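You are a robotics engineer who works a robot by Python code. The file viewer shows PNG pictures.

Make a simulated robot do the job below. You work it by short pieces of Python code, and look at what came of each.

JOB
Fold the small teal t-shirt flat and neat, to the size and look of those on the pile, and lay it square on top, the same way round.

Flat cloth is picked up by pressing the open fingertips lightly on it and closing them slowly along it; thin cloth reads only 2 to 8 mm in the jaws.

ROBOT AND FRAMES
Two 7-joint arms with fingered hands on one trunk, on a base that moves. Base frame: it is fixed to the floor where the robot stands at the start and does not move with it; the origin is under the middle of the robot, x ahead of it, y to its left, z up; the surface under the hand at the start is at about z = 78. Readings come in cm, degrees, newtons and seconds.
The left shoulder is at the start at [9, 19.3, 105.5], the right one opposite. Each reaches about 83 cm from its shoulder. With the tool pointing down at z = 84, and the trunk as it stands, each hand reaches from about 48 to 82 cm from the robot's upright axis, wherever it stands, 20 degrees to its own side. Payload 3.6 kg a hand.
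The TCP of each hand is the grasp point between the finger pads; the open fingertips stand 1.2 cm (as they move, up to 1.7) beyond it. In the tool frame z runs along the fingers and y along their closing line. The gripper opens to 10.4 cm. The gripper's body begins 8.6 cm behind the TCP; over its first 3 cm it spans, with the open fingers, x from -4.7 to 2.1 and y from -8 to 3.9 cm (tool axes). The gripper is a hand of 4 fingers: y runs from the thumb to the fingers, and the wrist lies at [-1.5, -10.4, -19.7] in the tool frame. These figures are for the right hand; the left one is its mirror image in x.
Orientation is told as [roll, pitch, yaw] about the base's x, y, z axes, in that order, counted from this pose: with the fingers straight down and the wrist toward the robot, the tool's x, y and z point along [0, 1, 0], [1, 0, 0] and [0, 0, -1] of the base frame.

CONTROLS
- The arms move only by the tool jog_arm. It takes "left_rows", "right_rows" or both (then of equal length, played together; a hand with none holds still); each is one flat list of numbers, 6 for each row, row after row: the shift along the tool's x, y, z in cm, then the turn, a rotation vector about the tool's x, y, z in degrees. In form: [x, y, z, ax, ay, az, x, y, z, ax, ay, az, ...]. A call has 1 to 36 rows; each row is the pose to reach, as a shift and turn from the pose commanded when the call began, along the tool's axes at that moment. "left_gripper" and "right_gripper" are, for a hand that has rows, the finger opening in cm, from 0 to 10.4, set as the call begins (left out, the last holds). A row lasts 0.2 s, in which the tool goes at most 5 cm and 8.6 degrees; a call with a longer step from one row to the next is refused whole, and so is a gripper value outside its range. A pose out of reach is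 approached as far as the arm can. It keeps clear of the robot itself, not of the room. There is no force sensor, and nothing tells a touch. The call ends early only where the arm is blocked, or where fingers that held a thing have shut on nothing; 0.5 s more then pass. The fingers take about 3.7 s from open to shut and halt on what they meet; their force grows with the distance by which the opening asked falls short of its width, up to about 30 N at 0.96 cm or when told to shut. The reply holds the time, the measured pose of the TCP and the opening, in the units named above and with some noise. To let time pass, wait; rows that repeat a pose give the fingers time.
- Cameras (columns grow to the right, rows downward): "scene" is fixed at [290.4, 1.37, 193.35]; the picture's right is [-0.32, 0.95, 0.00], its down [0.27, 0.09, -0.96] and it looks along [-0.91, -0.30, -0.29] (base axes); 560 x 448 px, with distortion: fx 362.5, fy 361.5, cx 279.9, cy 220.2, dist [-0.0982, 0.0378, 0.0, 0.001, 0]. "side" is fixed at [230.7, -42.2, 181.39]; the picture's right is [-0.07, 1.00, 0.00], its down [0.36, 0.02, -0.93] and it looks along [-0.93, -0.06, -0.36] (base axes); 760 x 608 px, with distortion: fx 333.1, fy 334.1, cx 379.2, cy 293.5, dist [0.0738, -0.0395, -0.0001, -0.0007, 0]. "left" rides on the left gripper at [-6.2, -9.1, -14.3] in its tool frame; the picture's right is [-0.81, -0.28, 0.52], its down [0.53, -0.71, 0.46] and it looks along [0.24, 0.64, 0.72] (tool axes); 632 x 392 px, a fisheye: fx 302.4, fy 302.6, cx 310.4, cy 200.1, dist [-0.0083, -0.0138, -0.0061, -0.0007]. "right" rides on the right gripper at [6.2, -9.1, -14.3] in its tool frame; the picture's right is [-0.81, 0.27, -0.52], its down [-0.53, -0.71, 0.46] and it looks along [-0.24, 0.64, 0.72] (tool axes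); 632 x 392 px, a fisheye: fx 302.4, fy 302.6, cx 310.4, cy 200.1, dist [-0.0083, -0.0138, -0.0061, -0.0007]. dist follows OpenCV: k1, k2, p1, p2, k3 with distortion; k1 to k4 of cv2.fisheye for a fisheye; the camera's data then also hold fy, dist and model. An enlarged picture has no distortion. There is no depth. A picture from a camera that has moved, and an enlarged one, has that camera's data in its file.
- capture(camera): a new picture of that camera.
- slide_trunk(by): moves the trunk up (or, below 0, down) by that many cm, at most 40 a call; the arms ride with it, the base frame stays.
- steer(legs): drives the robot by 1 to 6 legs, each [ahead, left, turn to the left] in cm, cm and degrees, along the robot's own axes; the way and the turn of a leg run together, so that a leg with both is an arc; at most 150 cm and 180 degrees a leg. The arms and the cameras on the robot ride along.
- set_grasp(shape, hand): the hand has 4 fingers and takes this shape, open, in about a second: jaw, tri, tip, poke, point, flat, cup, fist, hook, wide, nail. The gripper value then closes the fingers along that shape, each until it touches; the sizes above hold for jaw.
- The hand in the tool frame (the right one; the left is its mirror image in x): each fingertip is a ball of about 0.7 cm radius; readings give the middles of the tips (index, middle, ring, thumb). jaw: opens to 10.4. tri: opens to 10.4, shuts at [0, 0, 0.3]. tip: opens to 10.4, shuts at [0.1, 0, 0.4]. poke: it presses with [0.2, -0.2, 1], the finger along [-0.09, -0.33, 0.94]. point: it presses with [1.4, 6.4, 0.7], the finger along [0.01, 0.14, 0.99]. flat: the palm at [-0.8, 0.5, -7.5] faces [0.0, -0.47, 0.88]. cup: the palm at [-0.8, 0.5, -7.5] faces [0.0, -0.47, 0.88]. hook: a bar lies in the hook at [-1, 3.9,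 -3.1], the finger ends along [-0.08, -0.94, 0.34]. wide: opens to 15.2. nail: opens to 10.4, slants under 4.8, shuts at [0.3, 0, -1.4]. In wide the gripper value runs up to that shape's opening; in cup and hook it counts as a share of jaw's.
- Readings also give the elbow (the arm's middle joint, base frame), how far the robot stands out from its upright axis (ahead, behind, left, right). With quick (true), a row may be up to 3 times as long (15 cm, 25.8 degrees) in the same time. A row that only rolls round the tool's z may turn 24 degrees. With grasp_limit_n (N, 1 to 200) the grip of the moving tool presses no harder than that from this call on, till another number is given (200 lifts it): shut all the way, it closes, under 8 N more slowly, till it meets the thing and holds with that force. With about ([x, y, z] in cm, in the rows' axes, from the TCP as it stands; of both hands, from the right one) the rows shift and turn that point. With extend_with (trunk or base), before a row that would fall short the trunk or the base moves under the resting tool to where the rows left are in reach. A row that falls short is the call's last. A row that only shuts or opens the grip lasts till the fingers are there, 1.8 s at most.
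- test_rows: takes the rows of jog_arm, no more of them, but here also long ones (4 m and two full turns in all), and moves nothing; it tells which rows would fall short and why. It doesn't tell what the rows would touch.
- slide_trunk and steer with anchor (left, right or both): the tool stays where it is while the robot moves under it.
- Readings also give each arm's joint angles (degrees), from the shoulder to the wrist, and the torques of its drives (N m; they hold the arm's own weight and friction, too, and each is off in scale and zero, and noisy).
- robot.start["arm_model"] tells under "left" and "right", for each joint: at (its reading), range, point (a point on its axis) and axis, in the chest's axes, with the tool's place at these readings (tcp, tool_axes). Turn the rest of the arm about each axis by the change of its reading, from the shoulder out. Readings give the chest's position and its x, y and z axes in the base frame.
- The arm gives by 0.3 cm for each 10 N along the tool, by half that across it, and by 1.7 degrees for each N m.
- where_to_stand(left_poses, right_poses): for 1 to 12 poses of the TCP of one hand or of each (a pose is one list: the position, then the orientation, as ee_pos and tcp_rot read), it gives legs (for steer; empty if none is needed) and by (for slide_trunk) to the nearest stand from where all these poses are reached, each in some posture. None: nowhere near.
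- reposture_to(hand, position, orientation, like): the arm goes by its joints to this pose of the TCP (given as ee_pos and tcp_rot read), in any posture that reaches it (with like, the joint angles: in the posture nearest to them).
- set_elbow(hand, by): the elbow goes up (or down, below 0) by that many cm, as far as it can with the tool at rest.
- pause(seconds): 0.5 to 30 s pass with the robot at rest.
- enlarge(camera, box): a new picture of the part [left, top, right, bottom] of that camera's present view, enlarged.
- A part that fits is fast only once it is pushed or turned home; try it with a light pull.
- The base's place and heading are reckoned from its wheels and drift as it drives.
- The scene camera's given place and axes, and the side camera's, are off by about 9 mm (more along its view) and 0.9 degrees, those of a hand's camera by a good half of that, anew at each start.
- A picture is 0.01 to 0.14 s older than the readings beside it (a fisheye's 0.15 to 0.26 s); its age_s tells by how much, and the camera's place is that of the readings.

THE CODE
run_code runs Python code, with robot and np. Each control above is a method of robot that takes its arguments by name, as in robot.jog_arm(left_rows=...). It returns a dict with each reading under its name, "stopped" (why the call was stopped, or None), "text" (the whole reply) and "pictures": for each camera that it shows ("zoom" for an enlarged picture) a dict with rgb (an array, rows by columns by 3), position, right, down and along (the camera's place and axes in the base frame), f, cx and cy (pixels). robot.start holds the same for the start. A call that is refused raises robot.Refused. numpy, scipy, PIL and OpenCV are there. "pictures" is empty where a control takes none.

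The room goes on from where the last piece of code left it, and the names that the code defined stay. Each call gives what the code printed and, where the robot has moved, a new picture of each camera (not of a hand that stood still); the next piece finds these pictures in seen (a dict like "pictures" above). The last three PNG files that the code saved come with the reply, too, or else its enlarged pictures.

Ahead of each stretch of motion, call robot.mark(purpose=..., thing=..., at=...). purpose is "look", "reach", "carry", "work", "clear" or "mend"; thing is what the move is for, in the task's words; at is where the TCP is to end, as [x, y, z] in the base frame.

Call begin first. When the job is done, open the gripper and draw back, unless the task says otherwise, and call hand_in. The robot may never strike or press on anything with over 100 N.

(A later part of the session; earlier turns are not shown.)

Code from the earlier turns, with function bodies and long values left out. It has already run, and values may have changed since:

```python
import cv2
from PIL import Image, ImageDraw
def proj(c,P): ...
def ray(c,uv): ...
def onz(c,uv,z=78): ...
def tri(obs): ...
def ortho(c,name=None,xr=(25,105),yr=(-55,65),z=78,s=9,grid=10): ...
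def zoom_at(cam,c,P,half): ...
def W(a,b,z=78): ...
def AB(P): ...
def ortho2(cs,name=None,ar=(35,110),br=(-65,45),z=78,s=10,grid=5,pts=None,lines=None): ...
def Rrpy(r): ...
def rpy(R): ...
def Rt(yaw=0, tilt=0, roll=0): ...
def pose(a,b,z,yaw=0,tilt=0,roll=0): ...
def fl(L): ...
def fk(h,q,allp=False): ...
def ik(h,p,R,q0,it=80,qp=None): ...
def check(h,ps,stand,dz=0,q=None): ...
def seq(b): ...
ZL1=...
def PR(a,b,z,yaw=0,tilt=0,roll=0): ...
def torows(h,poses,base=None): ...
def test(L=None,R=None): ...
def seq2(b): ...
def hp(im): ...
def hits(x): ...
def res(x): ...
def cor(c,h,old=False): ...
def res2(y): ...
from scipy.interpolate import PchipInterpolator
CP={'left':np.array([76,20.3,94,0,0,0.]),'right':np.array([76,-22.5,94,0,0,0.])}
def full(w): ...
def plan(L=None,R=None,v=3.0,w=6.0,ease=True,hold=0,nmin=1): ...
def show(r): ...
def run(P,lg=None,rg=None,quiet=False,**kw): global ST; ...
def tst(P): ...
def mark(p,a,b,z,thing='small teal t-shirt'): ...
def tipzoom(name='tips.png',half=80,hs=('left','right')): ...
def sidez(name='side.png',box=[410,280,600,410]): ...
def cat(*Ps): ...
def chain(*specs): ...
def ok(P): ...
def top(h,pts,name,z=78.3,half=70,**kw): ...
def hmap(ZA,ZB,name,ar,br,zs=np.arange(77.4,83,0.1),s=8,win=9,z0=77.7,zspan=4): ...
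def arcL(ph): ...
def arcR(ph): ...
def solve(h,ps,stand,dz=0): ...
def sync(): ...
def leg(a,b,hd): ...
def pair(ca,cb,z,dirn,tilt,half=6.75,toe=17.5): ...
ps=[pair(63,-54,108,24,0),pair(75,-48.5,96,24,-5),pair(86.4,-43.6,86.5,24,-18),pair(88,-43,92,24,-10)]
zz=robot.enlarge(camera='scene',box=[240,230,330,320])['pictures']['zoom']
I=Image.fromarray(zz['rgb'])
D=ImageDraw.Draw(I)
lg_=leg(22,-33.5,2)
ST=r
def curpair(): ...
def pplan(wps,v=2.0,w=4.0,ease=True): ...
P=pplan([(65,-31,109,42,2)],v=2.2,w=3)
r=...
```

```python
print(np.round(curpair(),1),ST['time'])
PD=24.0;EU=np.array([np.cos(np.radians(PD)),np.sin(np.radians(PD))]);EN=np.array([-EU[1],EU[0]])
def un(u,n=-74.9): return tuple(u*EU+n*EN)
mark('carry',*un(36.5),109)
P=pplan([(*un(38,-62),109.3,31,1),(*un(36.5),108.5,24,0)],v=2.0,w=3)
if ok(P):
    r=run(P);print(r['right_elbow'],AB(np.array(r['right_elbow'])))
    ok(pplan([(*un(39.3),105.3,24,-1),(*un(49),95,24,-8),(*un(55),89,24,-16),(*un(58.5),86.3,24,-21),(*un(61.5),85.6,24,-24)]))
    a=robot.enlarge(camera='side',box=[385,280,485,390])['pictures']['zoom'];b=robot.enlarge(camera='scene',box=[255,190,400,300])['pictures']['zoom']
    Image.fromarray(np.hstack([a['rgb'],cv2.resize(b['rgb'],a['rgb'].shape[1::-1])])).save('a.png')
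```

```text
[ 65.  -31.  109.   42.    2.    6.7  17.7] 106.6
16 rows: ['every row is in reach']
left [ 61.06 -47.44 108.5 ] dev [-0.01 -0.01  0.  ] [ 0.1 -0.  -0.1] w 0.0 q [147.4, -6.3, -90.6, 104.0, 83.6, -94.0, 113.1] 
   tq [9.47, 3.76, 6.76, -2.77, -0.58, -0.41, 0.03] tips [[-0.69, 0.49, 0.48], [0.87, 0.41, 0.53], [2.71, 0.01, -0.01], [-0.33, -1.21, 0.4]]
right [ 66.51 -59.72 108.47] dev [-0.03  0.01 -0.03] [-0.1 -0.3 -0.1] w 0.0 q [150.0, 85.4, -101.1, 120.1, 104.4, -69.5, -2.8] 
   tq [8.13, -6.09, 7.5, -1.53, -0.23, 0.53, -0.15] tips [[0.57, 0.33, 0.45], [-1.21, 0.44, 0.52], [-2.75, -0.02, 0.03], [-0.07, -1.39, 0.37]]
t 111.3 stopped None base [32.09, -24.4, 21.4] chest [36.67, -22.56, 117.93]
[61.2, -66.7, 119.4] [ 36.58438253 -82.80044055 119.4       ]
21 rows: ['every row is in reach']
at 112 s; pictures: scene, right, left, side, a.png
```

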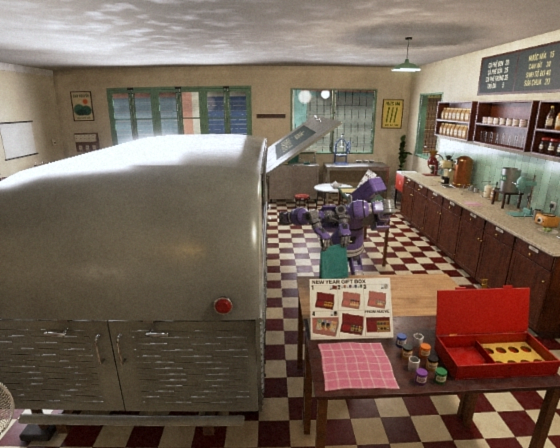

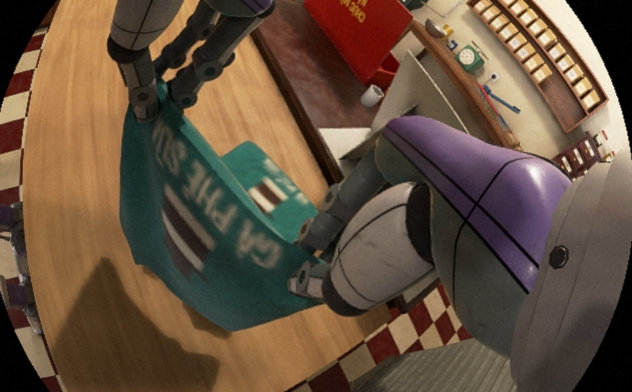

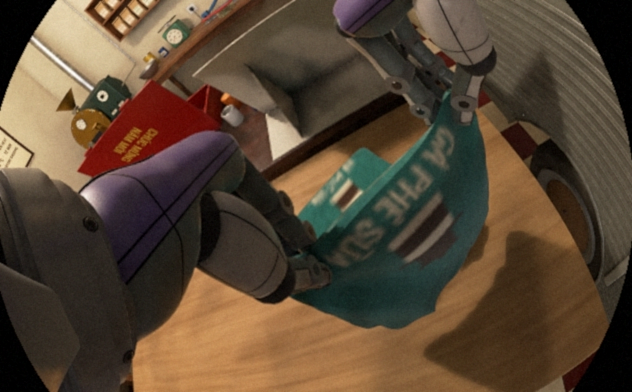

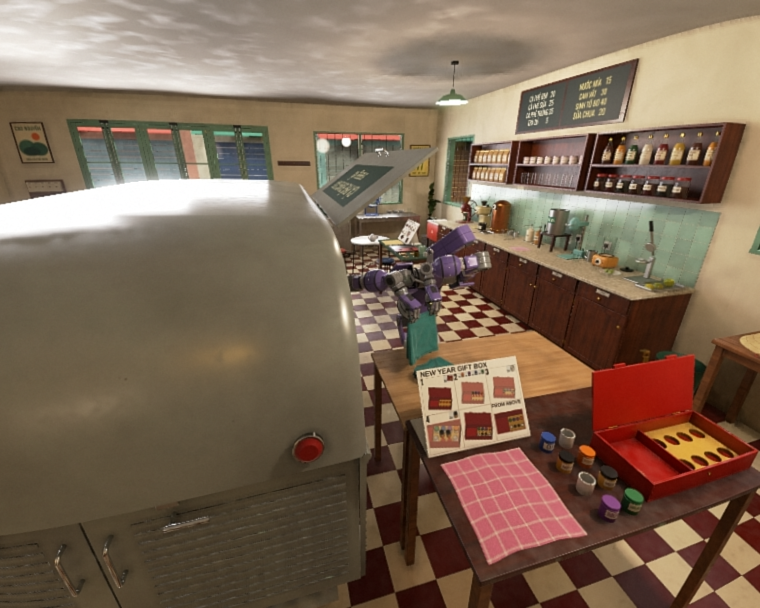

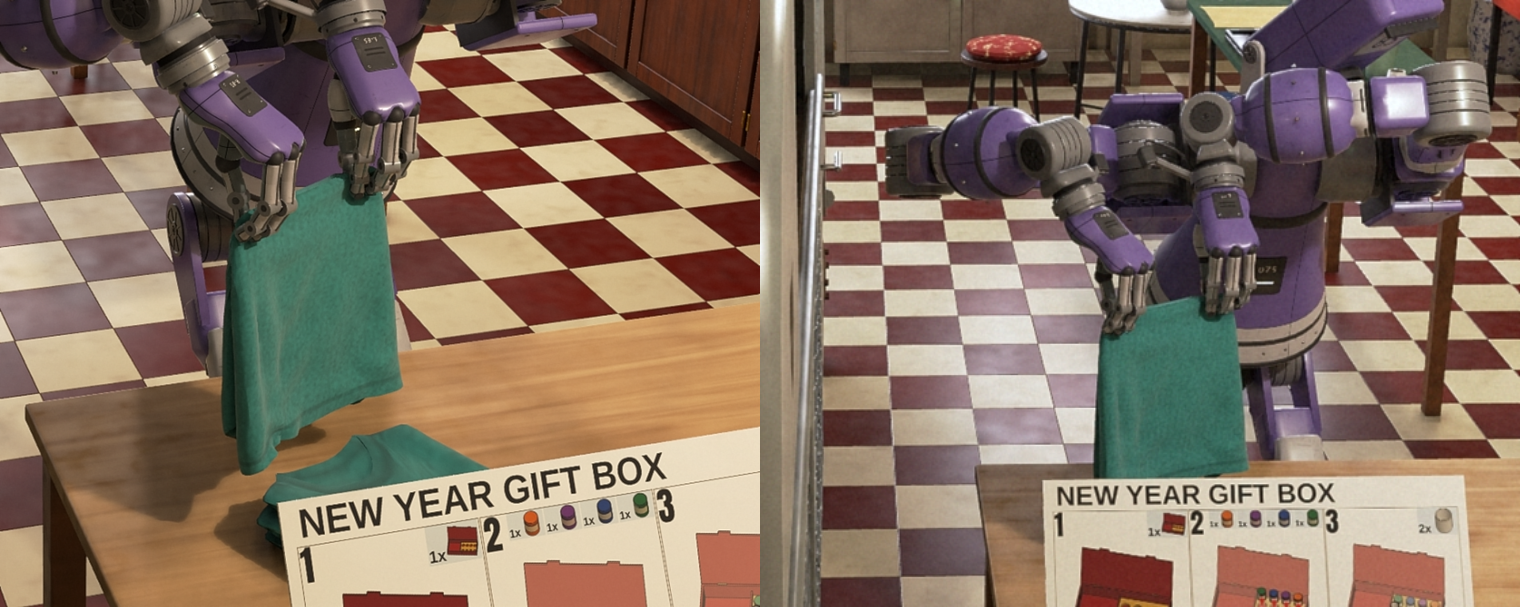

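```python
mark('carry',*un(60),85.8)
P=pplan([(*un(39.3),105.3,24,-1),(*un(49),95,24,-8),(*un(54.7),89,24,-16),(*un(57.8),86.5,24,-21),(*un(60),85.8,24,-23)],v=1.6,w=3)
if ok(P):
    r=run(P)
    a=robot.enlarge(camera='side',box=[400,315,480,385])['pictures']['zoom'];Image.fromarray(a['rgb']).save('a.png')
    def outline(z):
        pts=[(63.8,-65.2),(63.8,-84.2),(41.3,-84.6),(39.1,-80.3),(41,-75),(39.1,-69.6),(41.5,-65),(63.8,-65.2)]
        return [u*EU+n*EN for u,n in pts]
    TL=top('left',[(70,-50),(80,-48)],'o_l.png',half=100,br=(-70,-25),ar=(55,100),z=85,s=16,lines=[outline(0)])
    TR=top('right',[(70,-48),(80,-42)],'o_r.png',half=100,br=(-70,-25),ar=(55,100),z=85,s=16,lines=[outline(0)])
```

```text
24 rows: ['every row is in reach']
left [ 82.49 -37.95  85.92] dev [-0.05 -0.08  0.12] [ 0.2 -0.2 -0. ] w 0.0 q [110.5, -4.7, -95.3, 44.8, 76.5, -73.3, 56.1] 
   tq [13.98, 0.5, 3.96, -0.76, -0.61, 0.02, -0.02] tips [[-0.69, 0.49, 0.48], [1.18, 0.32, 0.47], [2.71, 0.01, -0.01], [-0.29, -1.23, 0.44]]
right [ 87.91 -50.14  86.03] dev [-0.1   0.02  0.23] [ 0.  -0.1  0.4] w 0.0 q [115.1, 23.1, -106.0, 43.5, 105.5, -63.0, -20.9] 
   tq [17.97, 0.57, 4.31, -0.79, -0.38, 0.9, -0.23] tips [[0.57, 0.33, 0.45], [-1.21, 0.44, 0.52], [-2.75, -0.02, 0.03], [-0.07, -1.39, 0.37]]
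t 117.1 stopped None base [32.08, -24.4, 21.4] chest [36.59, -22.58, 117.85]
at 119 s; pictures: scene, right, left, side, a.png, o_l.png, o_r.png
```

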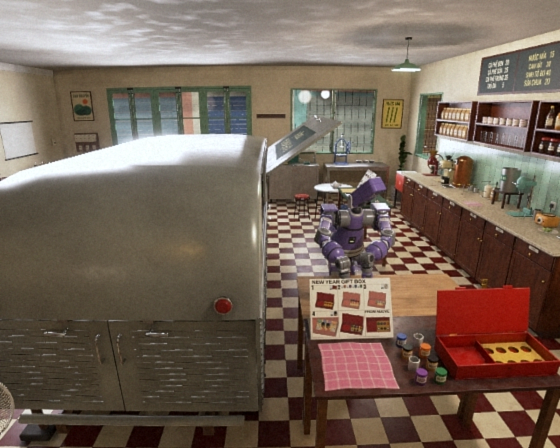

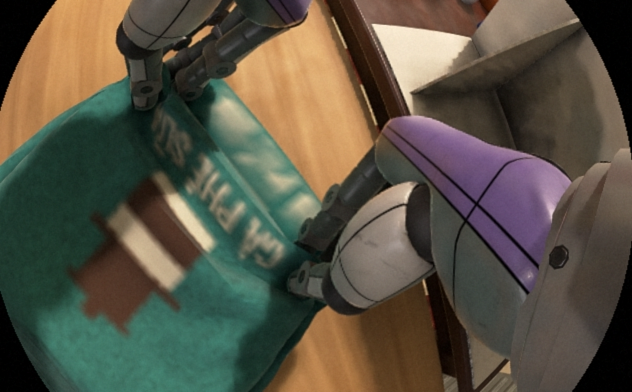

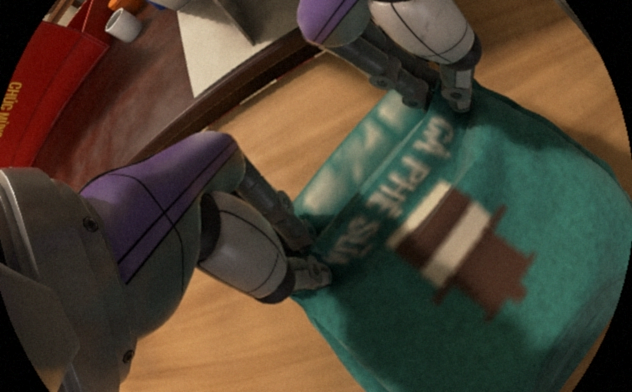

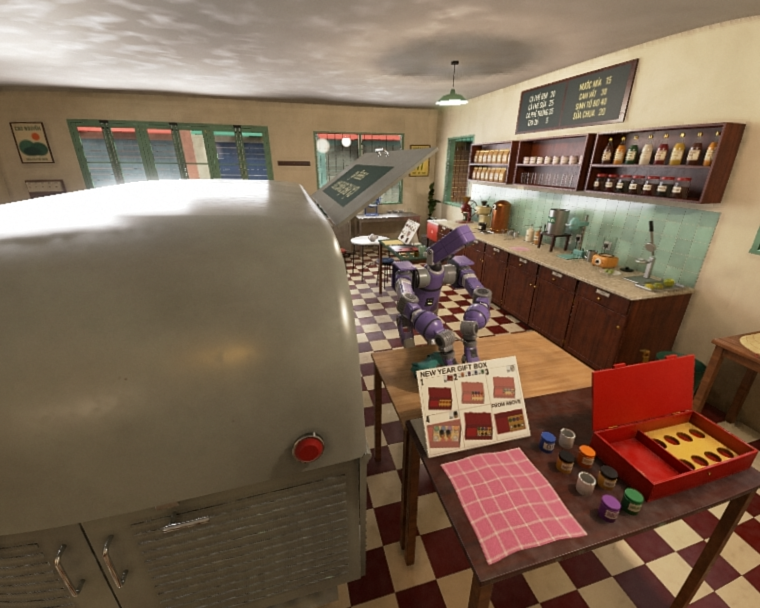

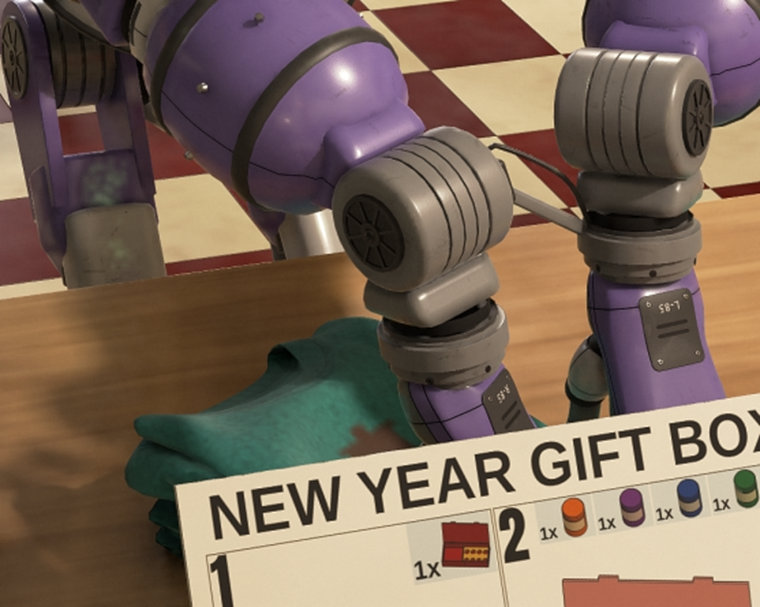

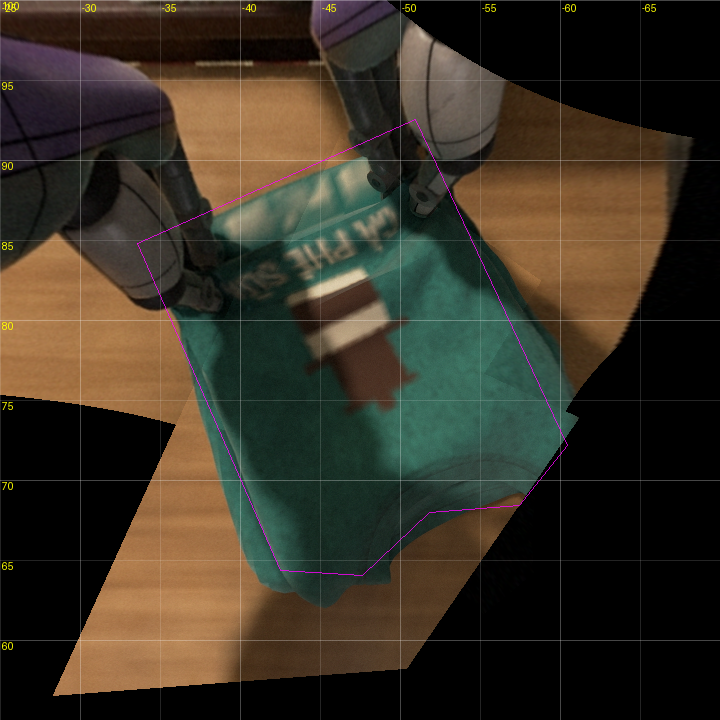

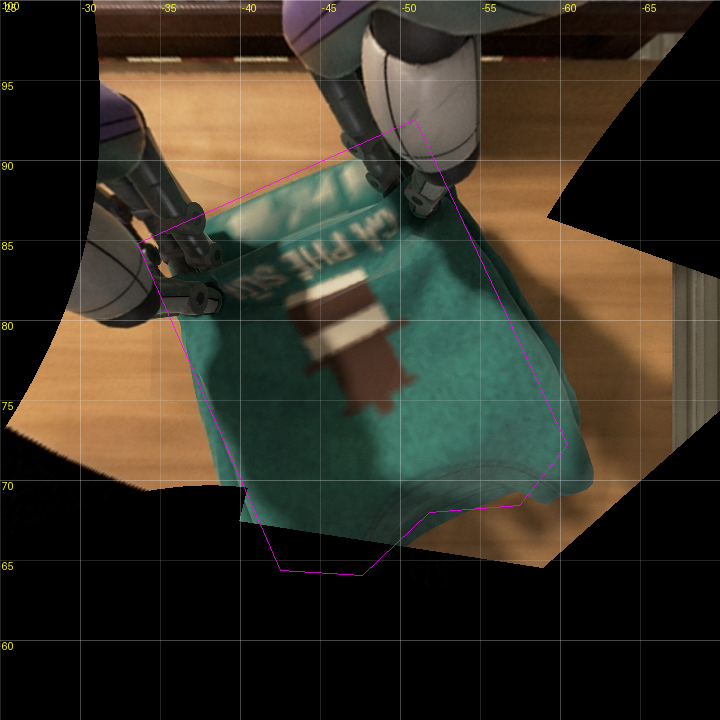

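```python
mark('carry',*un(62.3),86.5)
P=pplan([(*un(60.5),86.6,24,-23),(*un(62.3,-74.8),86.6,24,-23)],v=0.6,w=3,ease=False)
if ok(P):
    r=run(P)
    a=robot.enlarge(camera='side',box=[405,340,465,390])['pictures']['zoom'];Image.fromarray(a['rgb']).save('a.png')
    TL=top('left',[(70,-50),(80,-48)],'o_l.png',half=100,br=(-70,-25),ar=(55,100),z=85,s=16,lines=[outline(0)])
    TR=top('right',[(70,-48),(80,-42)],'o_r.png',half=100,br=(-70,-25),ar=(55,100),z=85,s=16,lines=[outline(0)])
```

```text
5 rows: ['every row is in reach']
left [ 84.56 -36.92  86.63] dev [-0.04 -0.07  0.03] [-0.  -0.1  0. ] w 0.0 q [110.6, -7.7, -93.7, 35.1, 77.4, -72.9, 48.9] 
   tq [15.45, 0.48, 3.52, -0.16, -0.46, -0.09, 0.05] tips [[-0.69, 0.49, 0.48], [1.18, 0.32, 0.47], [2.71, 0.01, -0.01], [-0.29, -1.23, 0.44]]
right [ 90.07 -49.09  86.59] dev [-0.01  0.05 -0.01] [-0.2 -0.1  0.2] w 0.0 q [112.9, 13.5, -102.7, 24.5, 107.7, -67.2, -30.1] 
   tq [20.35, 1.19, 3.14, -1.43, -0.09, 0.34, -0.27] tips [[0.57, 0.33, 0.45], [-1.21, 0.44, 0.52], [-2.75, -0.02, 0.03], [-0.07, -1.39, 0.37]]
t 120.4 stopped None base [32.09, -24.4, 21.4] chest [36.67, -22.59, 117.84]
at 121 s; pictures: scene, right, left, side, a.png, o_l.png, o_r.png
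```

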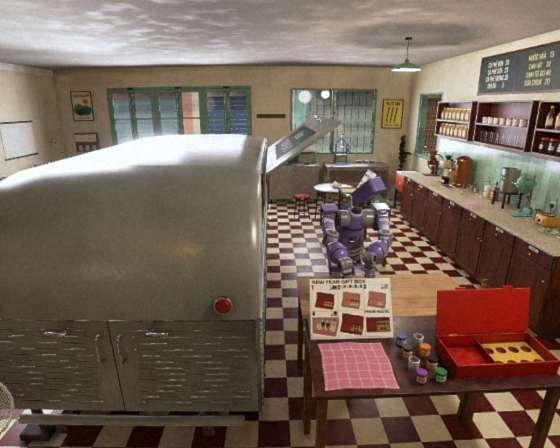

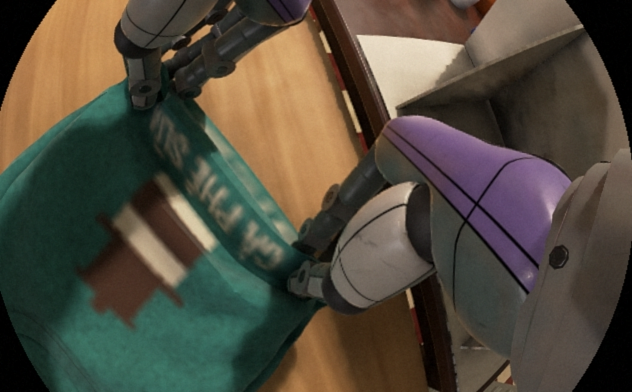

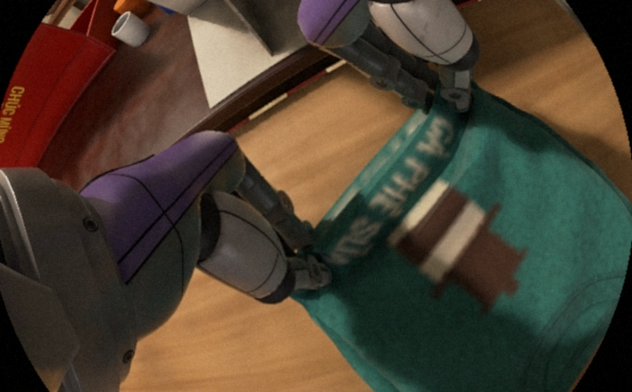

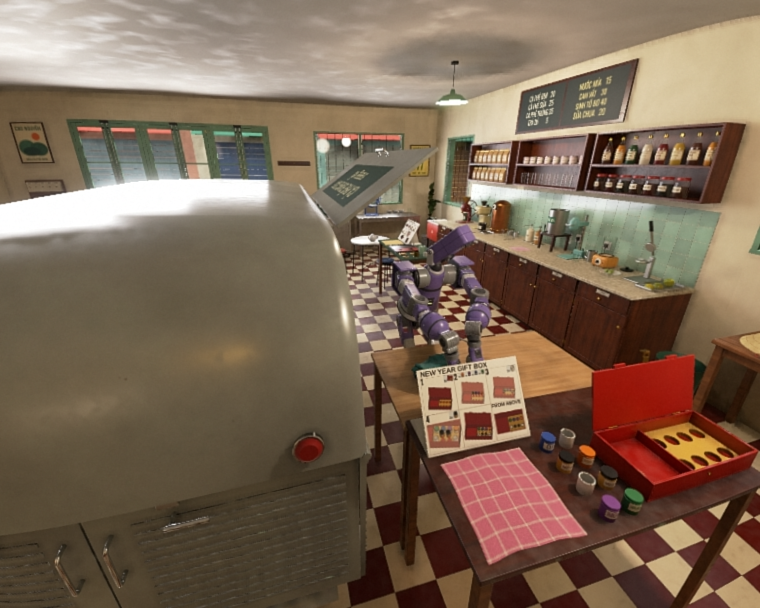

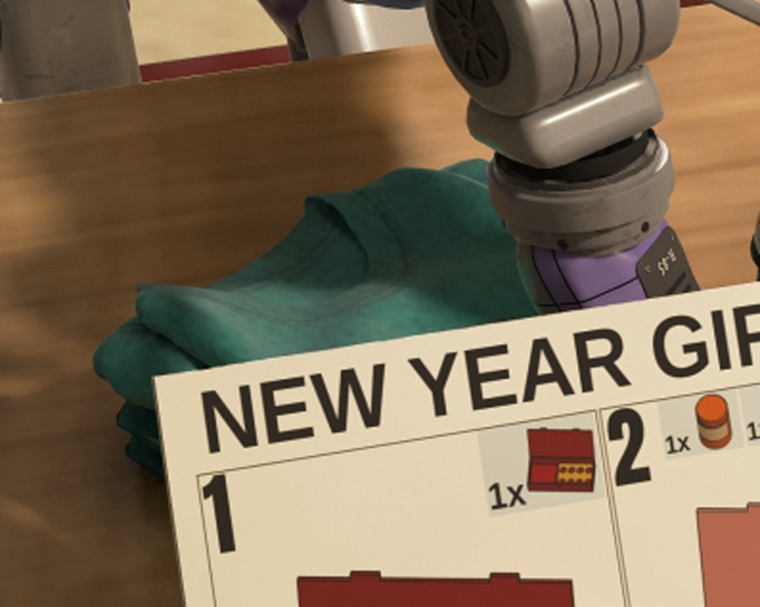

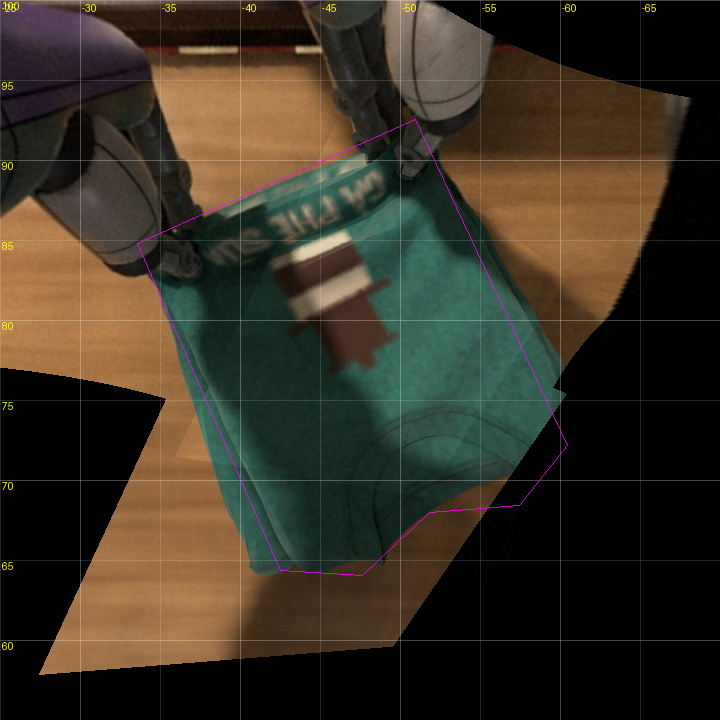

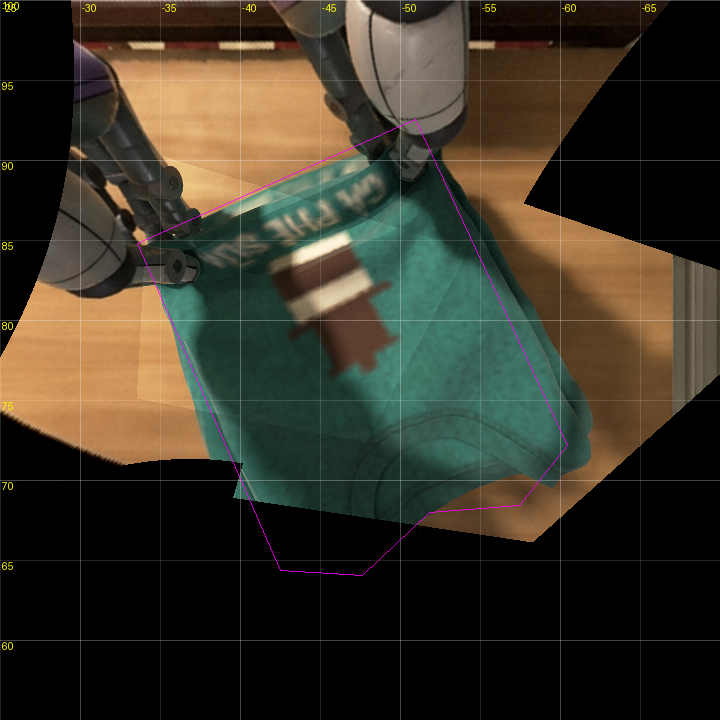

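```python
mark('clear',72,-30,102)
L0,R0c=CP['left'].copy(),CP['right'].copy()
def off(c,du,dz,dt=0,dn=0): return (c[0]+du*EU[0]+dn*EN[0],c[1]+du*EU[1]+dn*EN[1],c[2]+dz,c[3],c[4]+dt)
P=chain(dict(L=[off(L0,0.2,0.1,2)],R=[off(R0c,0.2,0.1,2)],nmin=8,ease=False),
        dict(L=[off(L0,0.8,2.5,6),off(L0,0,7,12,1),(72,-31,102,-5,-5)],R=[off(R0c,0.8,2.5,6),off(R0c,0,7,12,-1),(80,-61,102,52,-5)],v=2.2,w=4))
if ok(P):
    r=run(P,lg=4.5,rg=4.5);print(AB(np.array(r['right_elbow'])))
    a=robot.enlarge(camera='side',box=[405,340,465,390])['pictures']['zoom'];Image.fromarray(a['rgb']).save('a.png')
    TL=top('left',[(70,-45),(70,-56),(85,-48),(82,-38)],'o_l.png',half=60,br=(-70,-25),ar=(55,100),z=85.3,s=18,lines=[outline(0)])
    TR=top('right',[(70,-45),(70,-56),(85,-48),(82,-38)],'o_r.png',half=60,br=(-70,-25),ar=(55,100),z=85.3,s=18,lines=[outline(0)])
```

```text
22 rows: ['every row is in reach']
left [ 71.96 -31.02 102.04] dev [-0.04 -0.02  0.04] [-0.2 -0.1  0.1] w 4.52 q [129.7, 27.3, -92.8, 111.8, 69.1, -81.3, 79.1] 
   tq [11.96, 0.26, 7.54, -1.41, -0.54, 0.21, 0.03] tips [[-0.63, 3.02, 0.44], [1.11, 3.06, 0.41], [2.72, 2.99, -0.01], [-0.07, -3.09, 0.39]]
right [ 79.93 -61.04 101.91] dev [-0.07 -0.04 -0.09] [-0.1 -0.3  0. ] w 4.64 q [130.8, 62.3, -98.5, 83.5, 111.3, -65.4, -31.2] 
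   tq [14.46, -1.44, 7.53, -0.29, 0.27, 0.59, -0.08] tips [[0.62, 2.97, 0.41], [-1.12, 2.91, 0.38], [-2.62, 2.99, 0.02], [0.01, -3.08, 0.33]]
t 125.6 stopped None base [32.09, -24.4, 21.4] chest [36.65, -22.57, 117.95]
[ 48.24543086 -77.66819427 120.4       ]
at 126 s; pictures: scene, right, left, side, a.png, o_l.png, o_r.png
```

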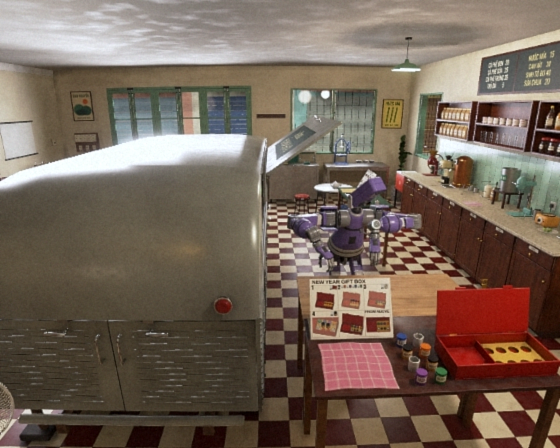

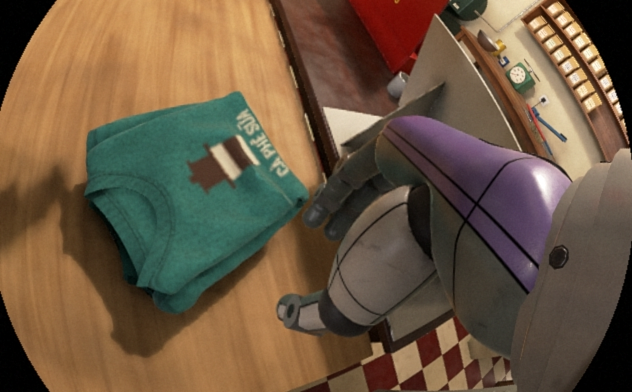

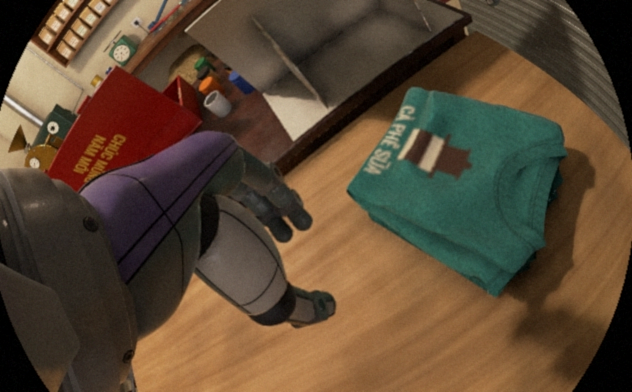

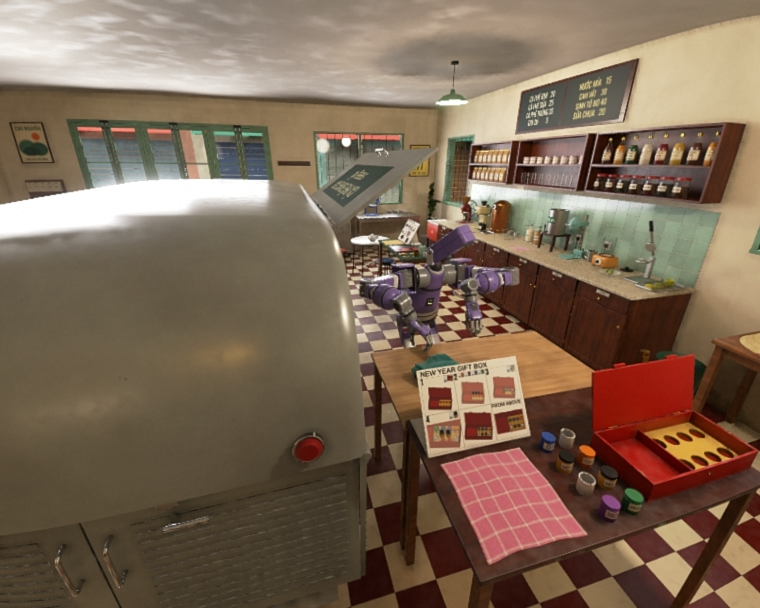

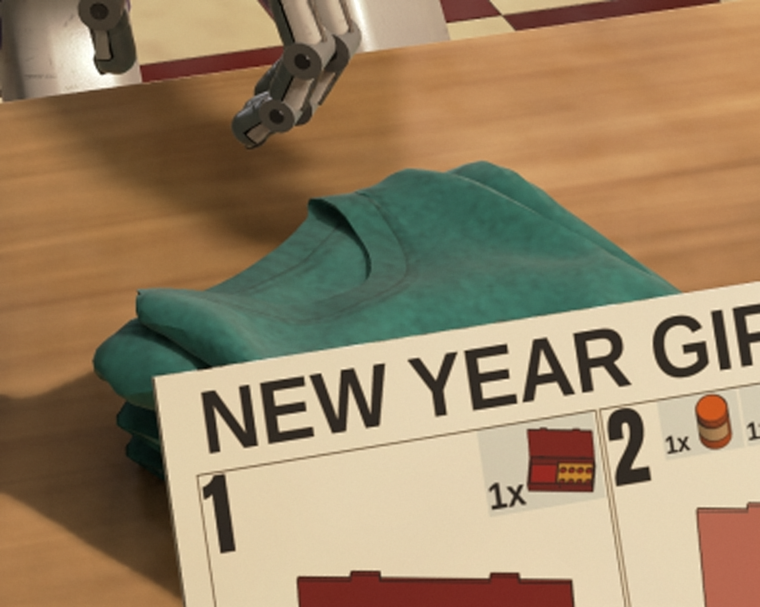

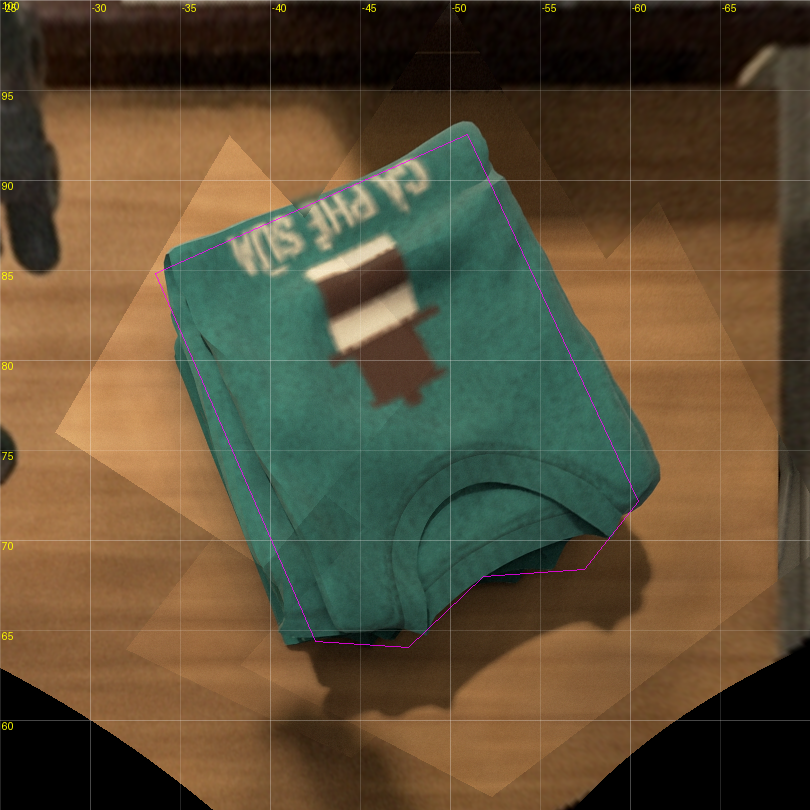

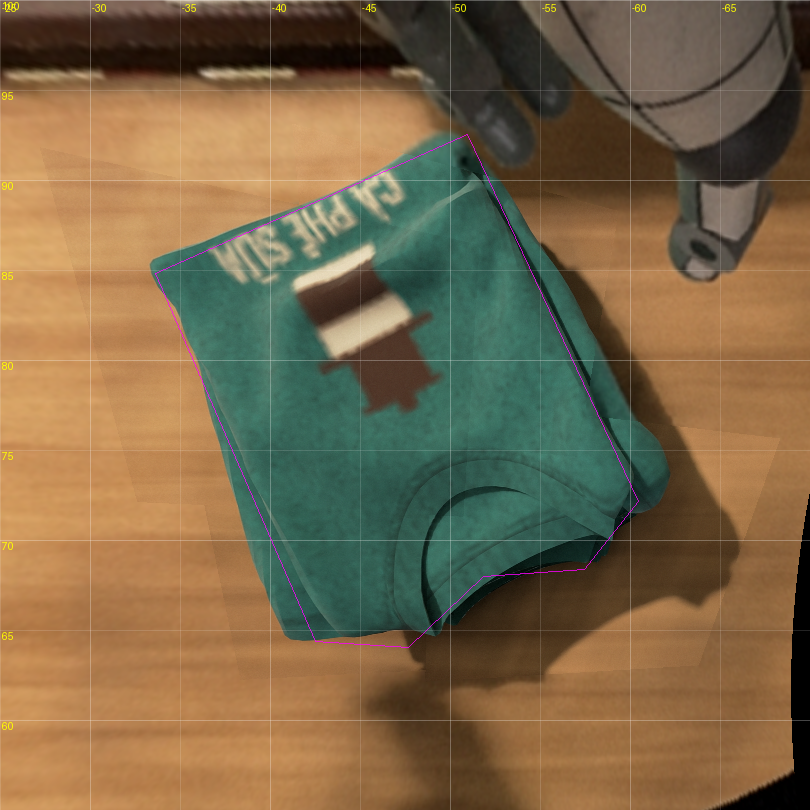

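```python
def hm2(ZA,ZB,name):
    ar=(58,98);br=(-68,-28);s=10
    H,Q=hmap(ZA,ZB,name,ar,br,zs=np.arange(81,90,0.1),s=s,win=7,z0=83,zspan=6)
    print('   n:',' '.join('%5.0f'%n for n in np.arange(-63,-88,-2)))
    for u in np.arange(64,39,-2):
        row=[]
        for n in np.arange(-63,-88,-2):
            a,b=un(u,n);i=int((ar[1]-a)*s);j=int((br[1]-b)*s);row.append('%5.1f'%H[i,j] if Q[i,j]>0.5 else '    .')
        print('u=%d'%u,' '.join(row))
    return H,Q
H,Q=hm2(TL,TR,'h.png')
cl=robot.capture(camera='left')['pictures']['left'];cr=robot.capture(camera='right')['pictures']['right']
ZA=cor(zoom_at('left',cl,W(76,-46,84),115),'left');ZB=cor(zoom_at('right',cr,W(76,-50,84),125),'right')
Image.fromarray(np.hstack([ZA['rgb'],ZB['rgb']])).save('b.png')
ZC=cor(zoom_at('left',cl,W(65,-43,84),40),'left');ZD=cor(zoom_at('right',cr,W(73,-60,84),45),'right')
Image.fromarray(np.hstack([ZC['rgb'],ZD['rgb']])).save('c.png')
```

```text
n:   -63   -65   -67   -69   -71   -73   -75   -77   -79   -81   -83   -85   -87
u=64     .     .     .  85.4  82.6  84.7     .  85.5  84.6     .  83.1     .  83.3
u=62  81.3  84.9     .  86.4  86.3  86.5  86.7  86.9     .  87.1     .     .  86.4
u=60     .  83.8     .  86.2     .  85.7  85.0  81.7  82.3  86.6  86.6  85.7     .
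u=58  84.0  89.8     .     .     .  85.2  84.8  85.3  87.5  87.4  86.9     .     .
u=56  84.3  84.3     .     .     .  85.9  84.4  84.6  86.0  87.3  87.0     .     .
u=54  84.4     .  88.6     .  89.6  85.7  85.3  85.7  85.9  89.3  86.1  86.1  83.4
u=52  89.8     .     .     .     .     .  85.7  85.8     .  84.3  81.8  86.2  83.4
u=50  86.5     .  86.6     .     .     .     .  83.1     .     .     .  86.6  83.5
u=48     .     .     .     .     .     .  85.3  86.5     .  86.2     .  86.6     .
u=46  85.1  82.3  86.8  85.7     .  85.1  84.8  86.7  86.0  86.2     .  86.9  87.5
u=44     .  83.6  86.3     .  85.2  84.9  84.6  86.0  85.7  86.4  87.2  86.9     .
u=42     .  89.7     .  85.9  85.3     .  83.7  83.6  82.7  85.8     .  86.5  84.3
u=40  89.2     .     .     .  85.1  84.1  83.8  83.5  83.0     .     .     .     .
at 126 s; pictures: h.png, b.png, c.png
```

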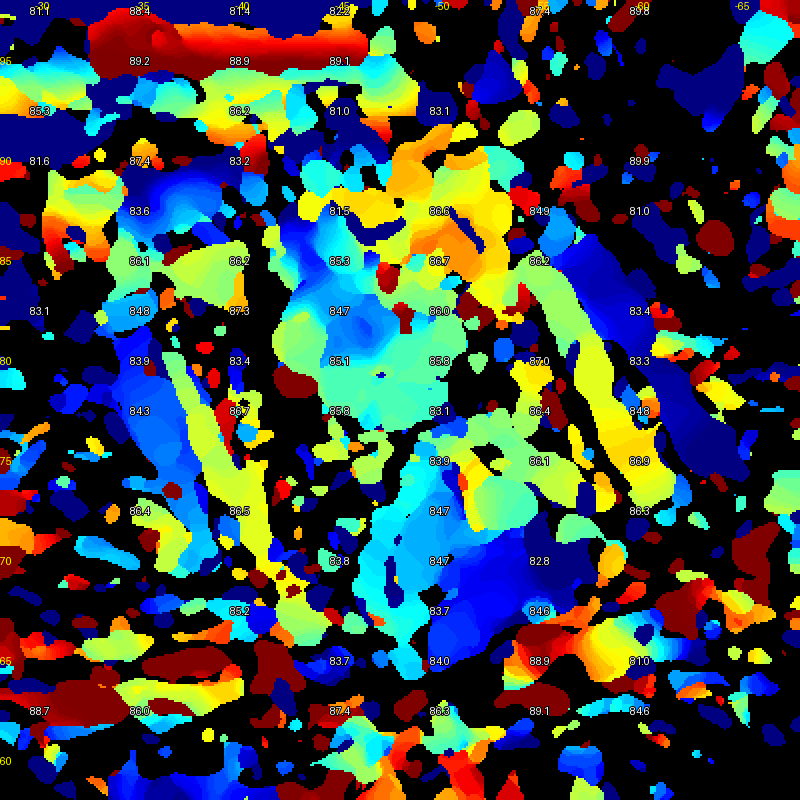

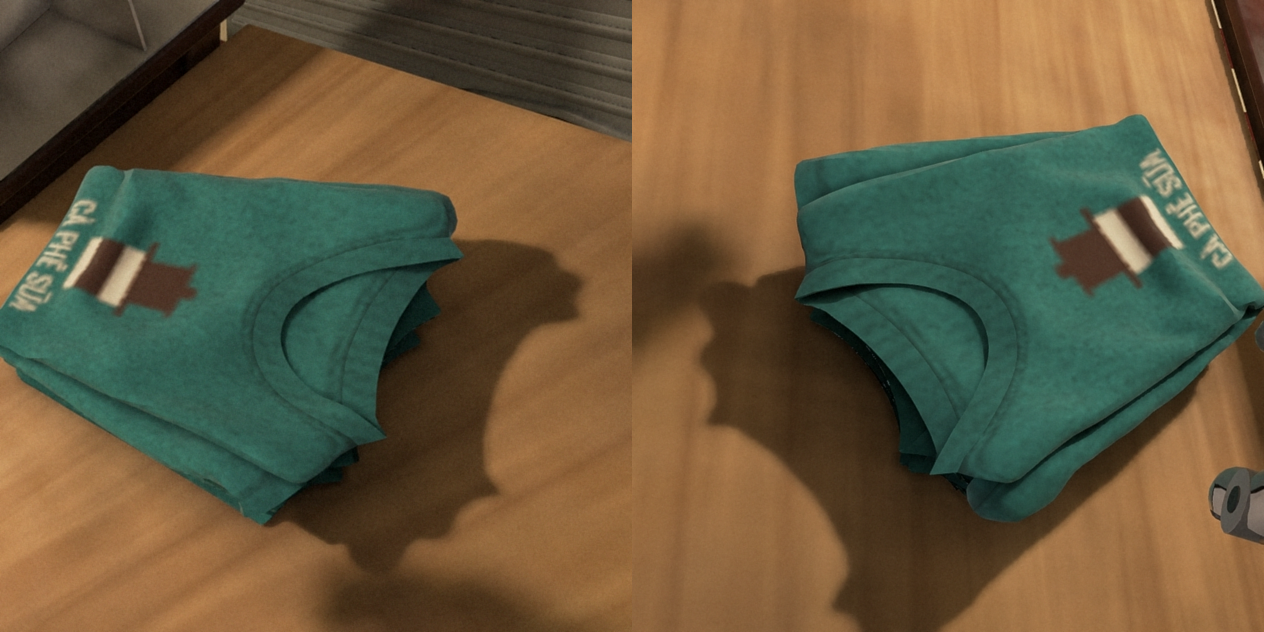

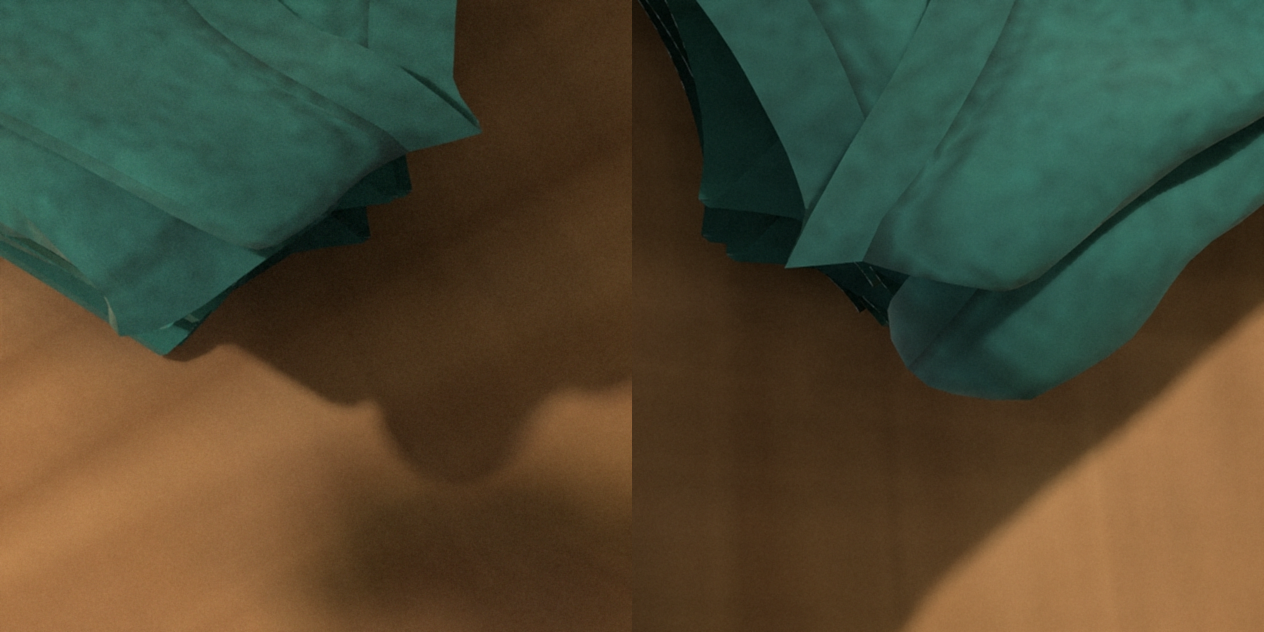

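```python
mark('work',*un(45.6,-61.2),84.9)
P=plan(L=[(*un(46.5,-59.5),93,18,0,-6),(*un(45.4,-60.8),87.5,29,0,-8),(*un(45.4,-61.2),84.9,29,0,-8)],
       R=[(*un(46.8,-90),93,30,0,6),(*un(45.8,-89.4),87.5,20,0,8),(*un(45.8,-89.0),84.9,20,0,8)],v=2.0,w=4)
PP=chain(dict(L=[(*un(45.4,-61.2),84.9,29,0,-8)],R=[(*un(45.8,-89.0),84.9,20,0,8)],v=4,w=8),dict(L=[(*un(45.4,-64.4),84.9,29,0,-8)],R=[(*un(45.8,-85.0),84.9,20,0,8)],v=1))
if ok(P) and ok(PP):
    r=run(P);print(AB(np.array(r['right_elbow'])));tipzoom('t1.png',half=120)
    a=robot.enlarge(camera='side',box=[395,330,470,390])['pictures']['zoom'];Image.fromarray(a['rgb']).save('a.png')
```

```text
13 rows: ['every row is in reach']
14 rows: ['every row is in reach']
left [ 66.36 -37.45  84.88] dev [-0.01 -0.01 -0.02] [-0.   0.  -0.1] w 4.52 q [110.2, 7.2, -107.0, 111.1, 44.5, -97.6, 137.5] 
   tq [11.43, 0.22, 7.17, 0.8, -0.65, -0.42, 0.09] tips [[-0.63, 3.02, 0.44], [1.11, 3.06, 0.41], [2.72, 2.99, -0.01], [-0.07, -3.09, 0.39]]
right [ 78.01 -62.68  84.79] dev [-0.03 -0.   -0.11] [0.1 0.2 0. ] w 4.64 q [114.9, 70.2, -109.3, 94.1, 91.1, -30.2, 7.5] 
   tq [12.01, 0.43, 7.57, 0.09, -0.02, 0.7, -0.12] tips [[0.62, 2.97, 0.41], [-1.12, 2.91, 0.38], [-2.62, 2.99, 0.02], [0.01, -3.08, 0.33]]
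t 128.6 stopped None base [32.09, -24.4, 21.4] chest [36.7, -22.55, 117.79]
[ 44.72466126 -79.96039441 115.1       ]
at 129 s; pictures: scene, right, left, side, t1.png, a.png
```

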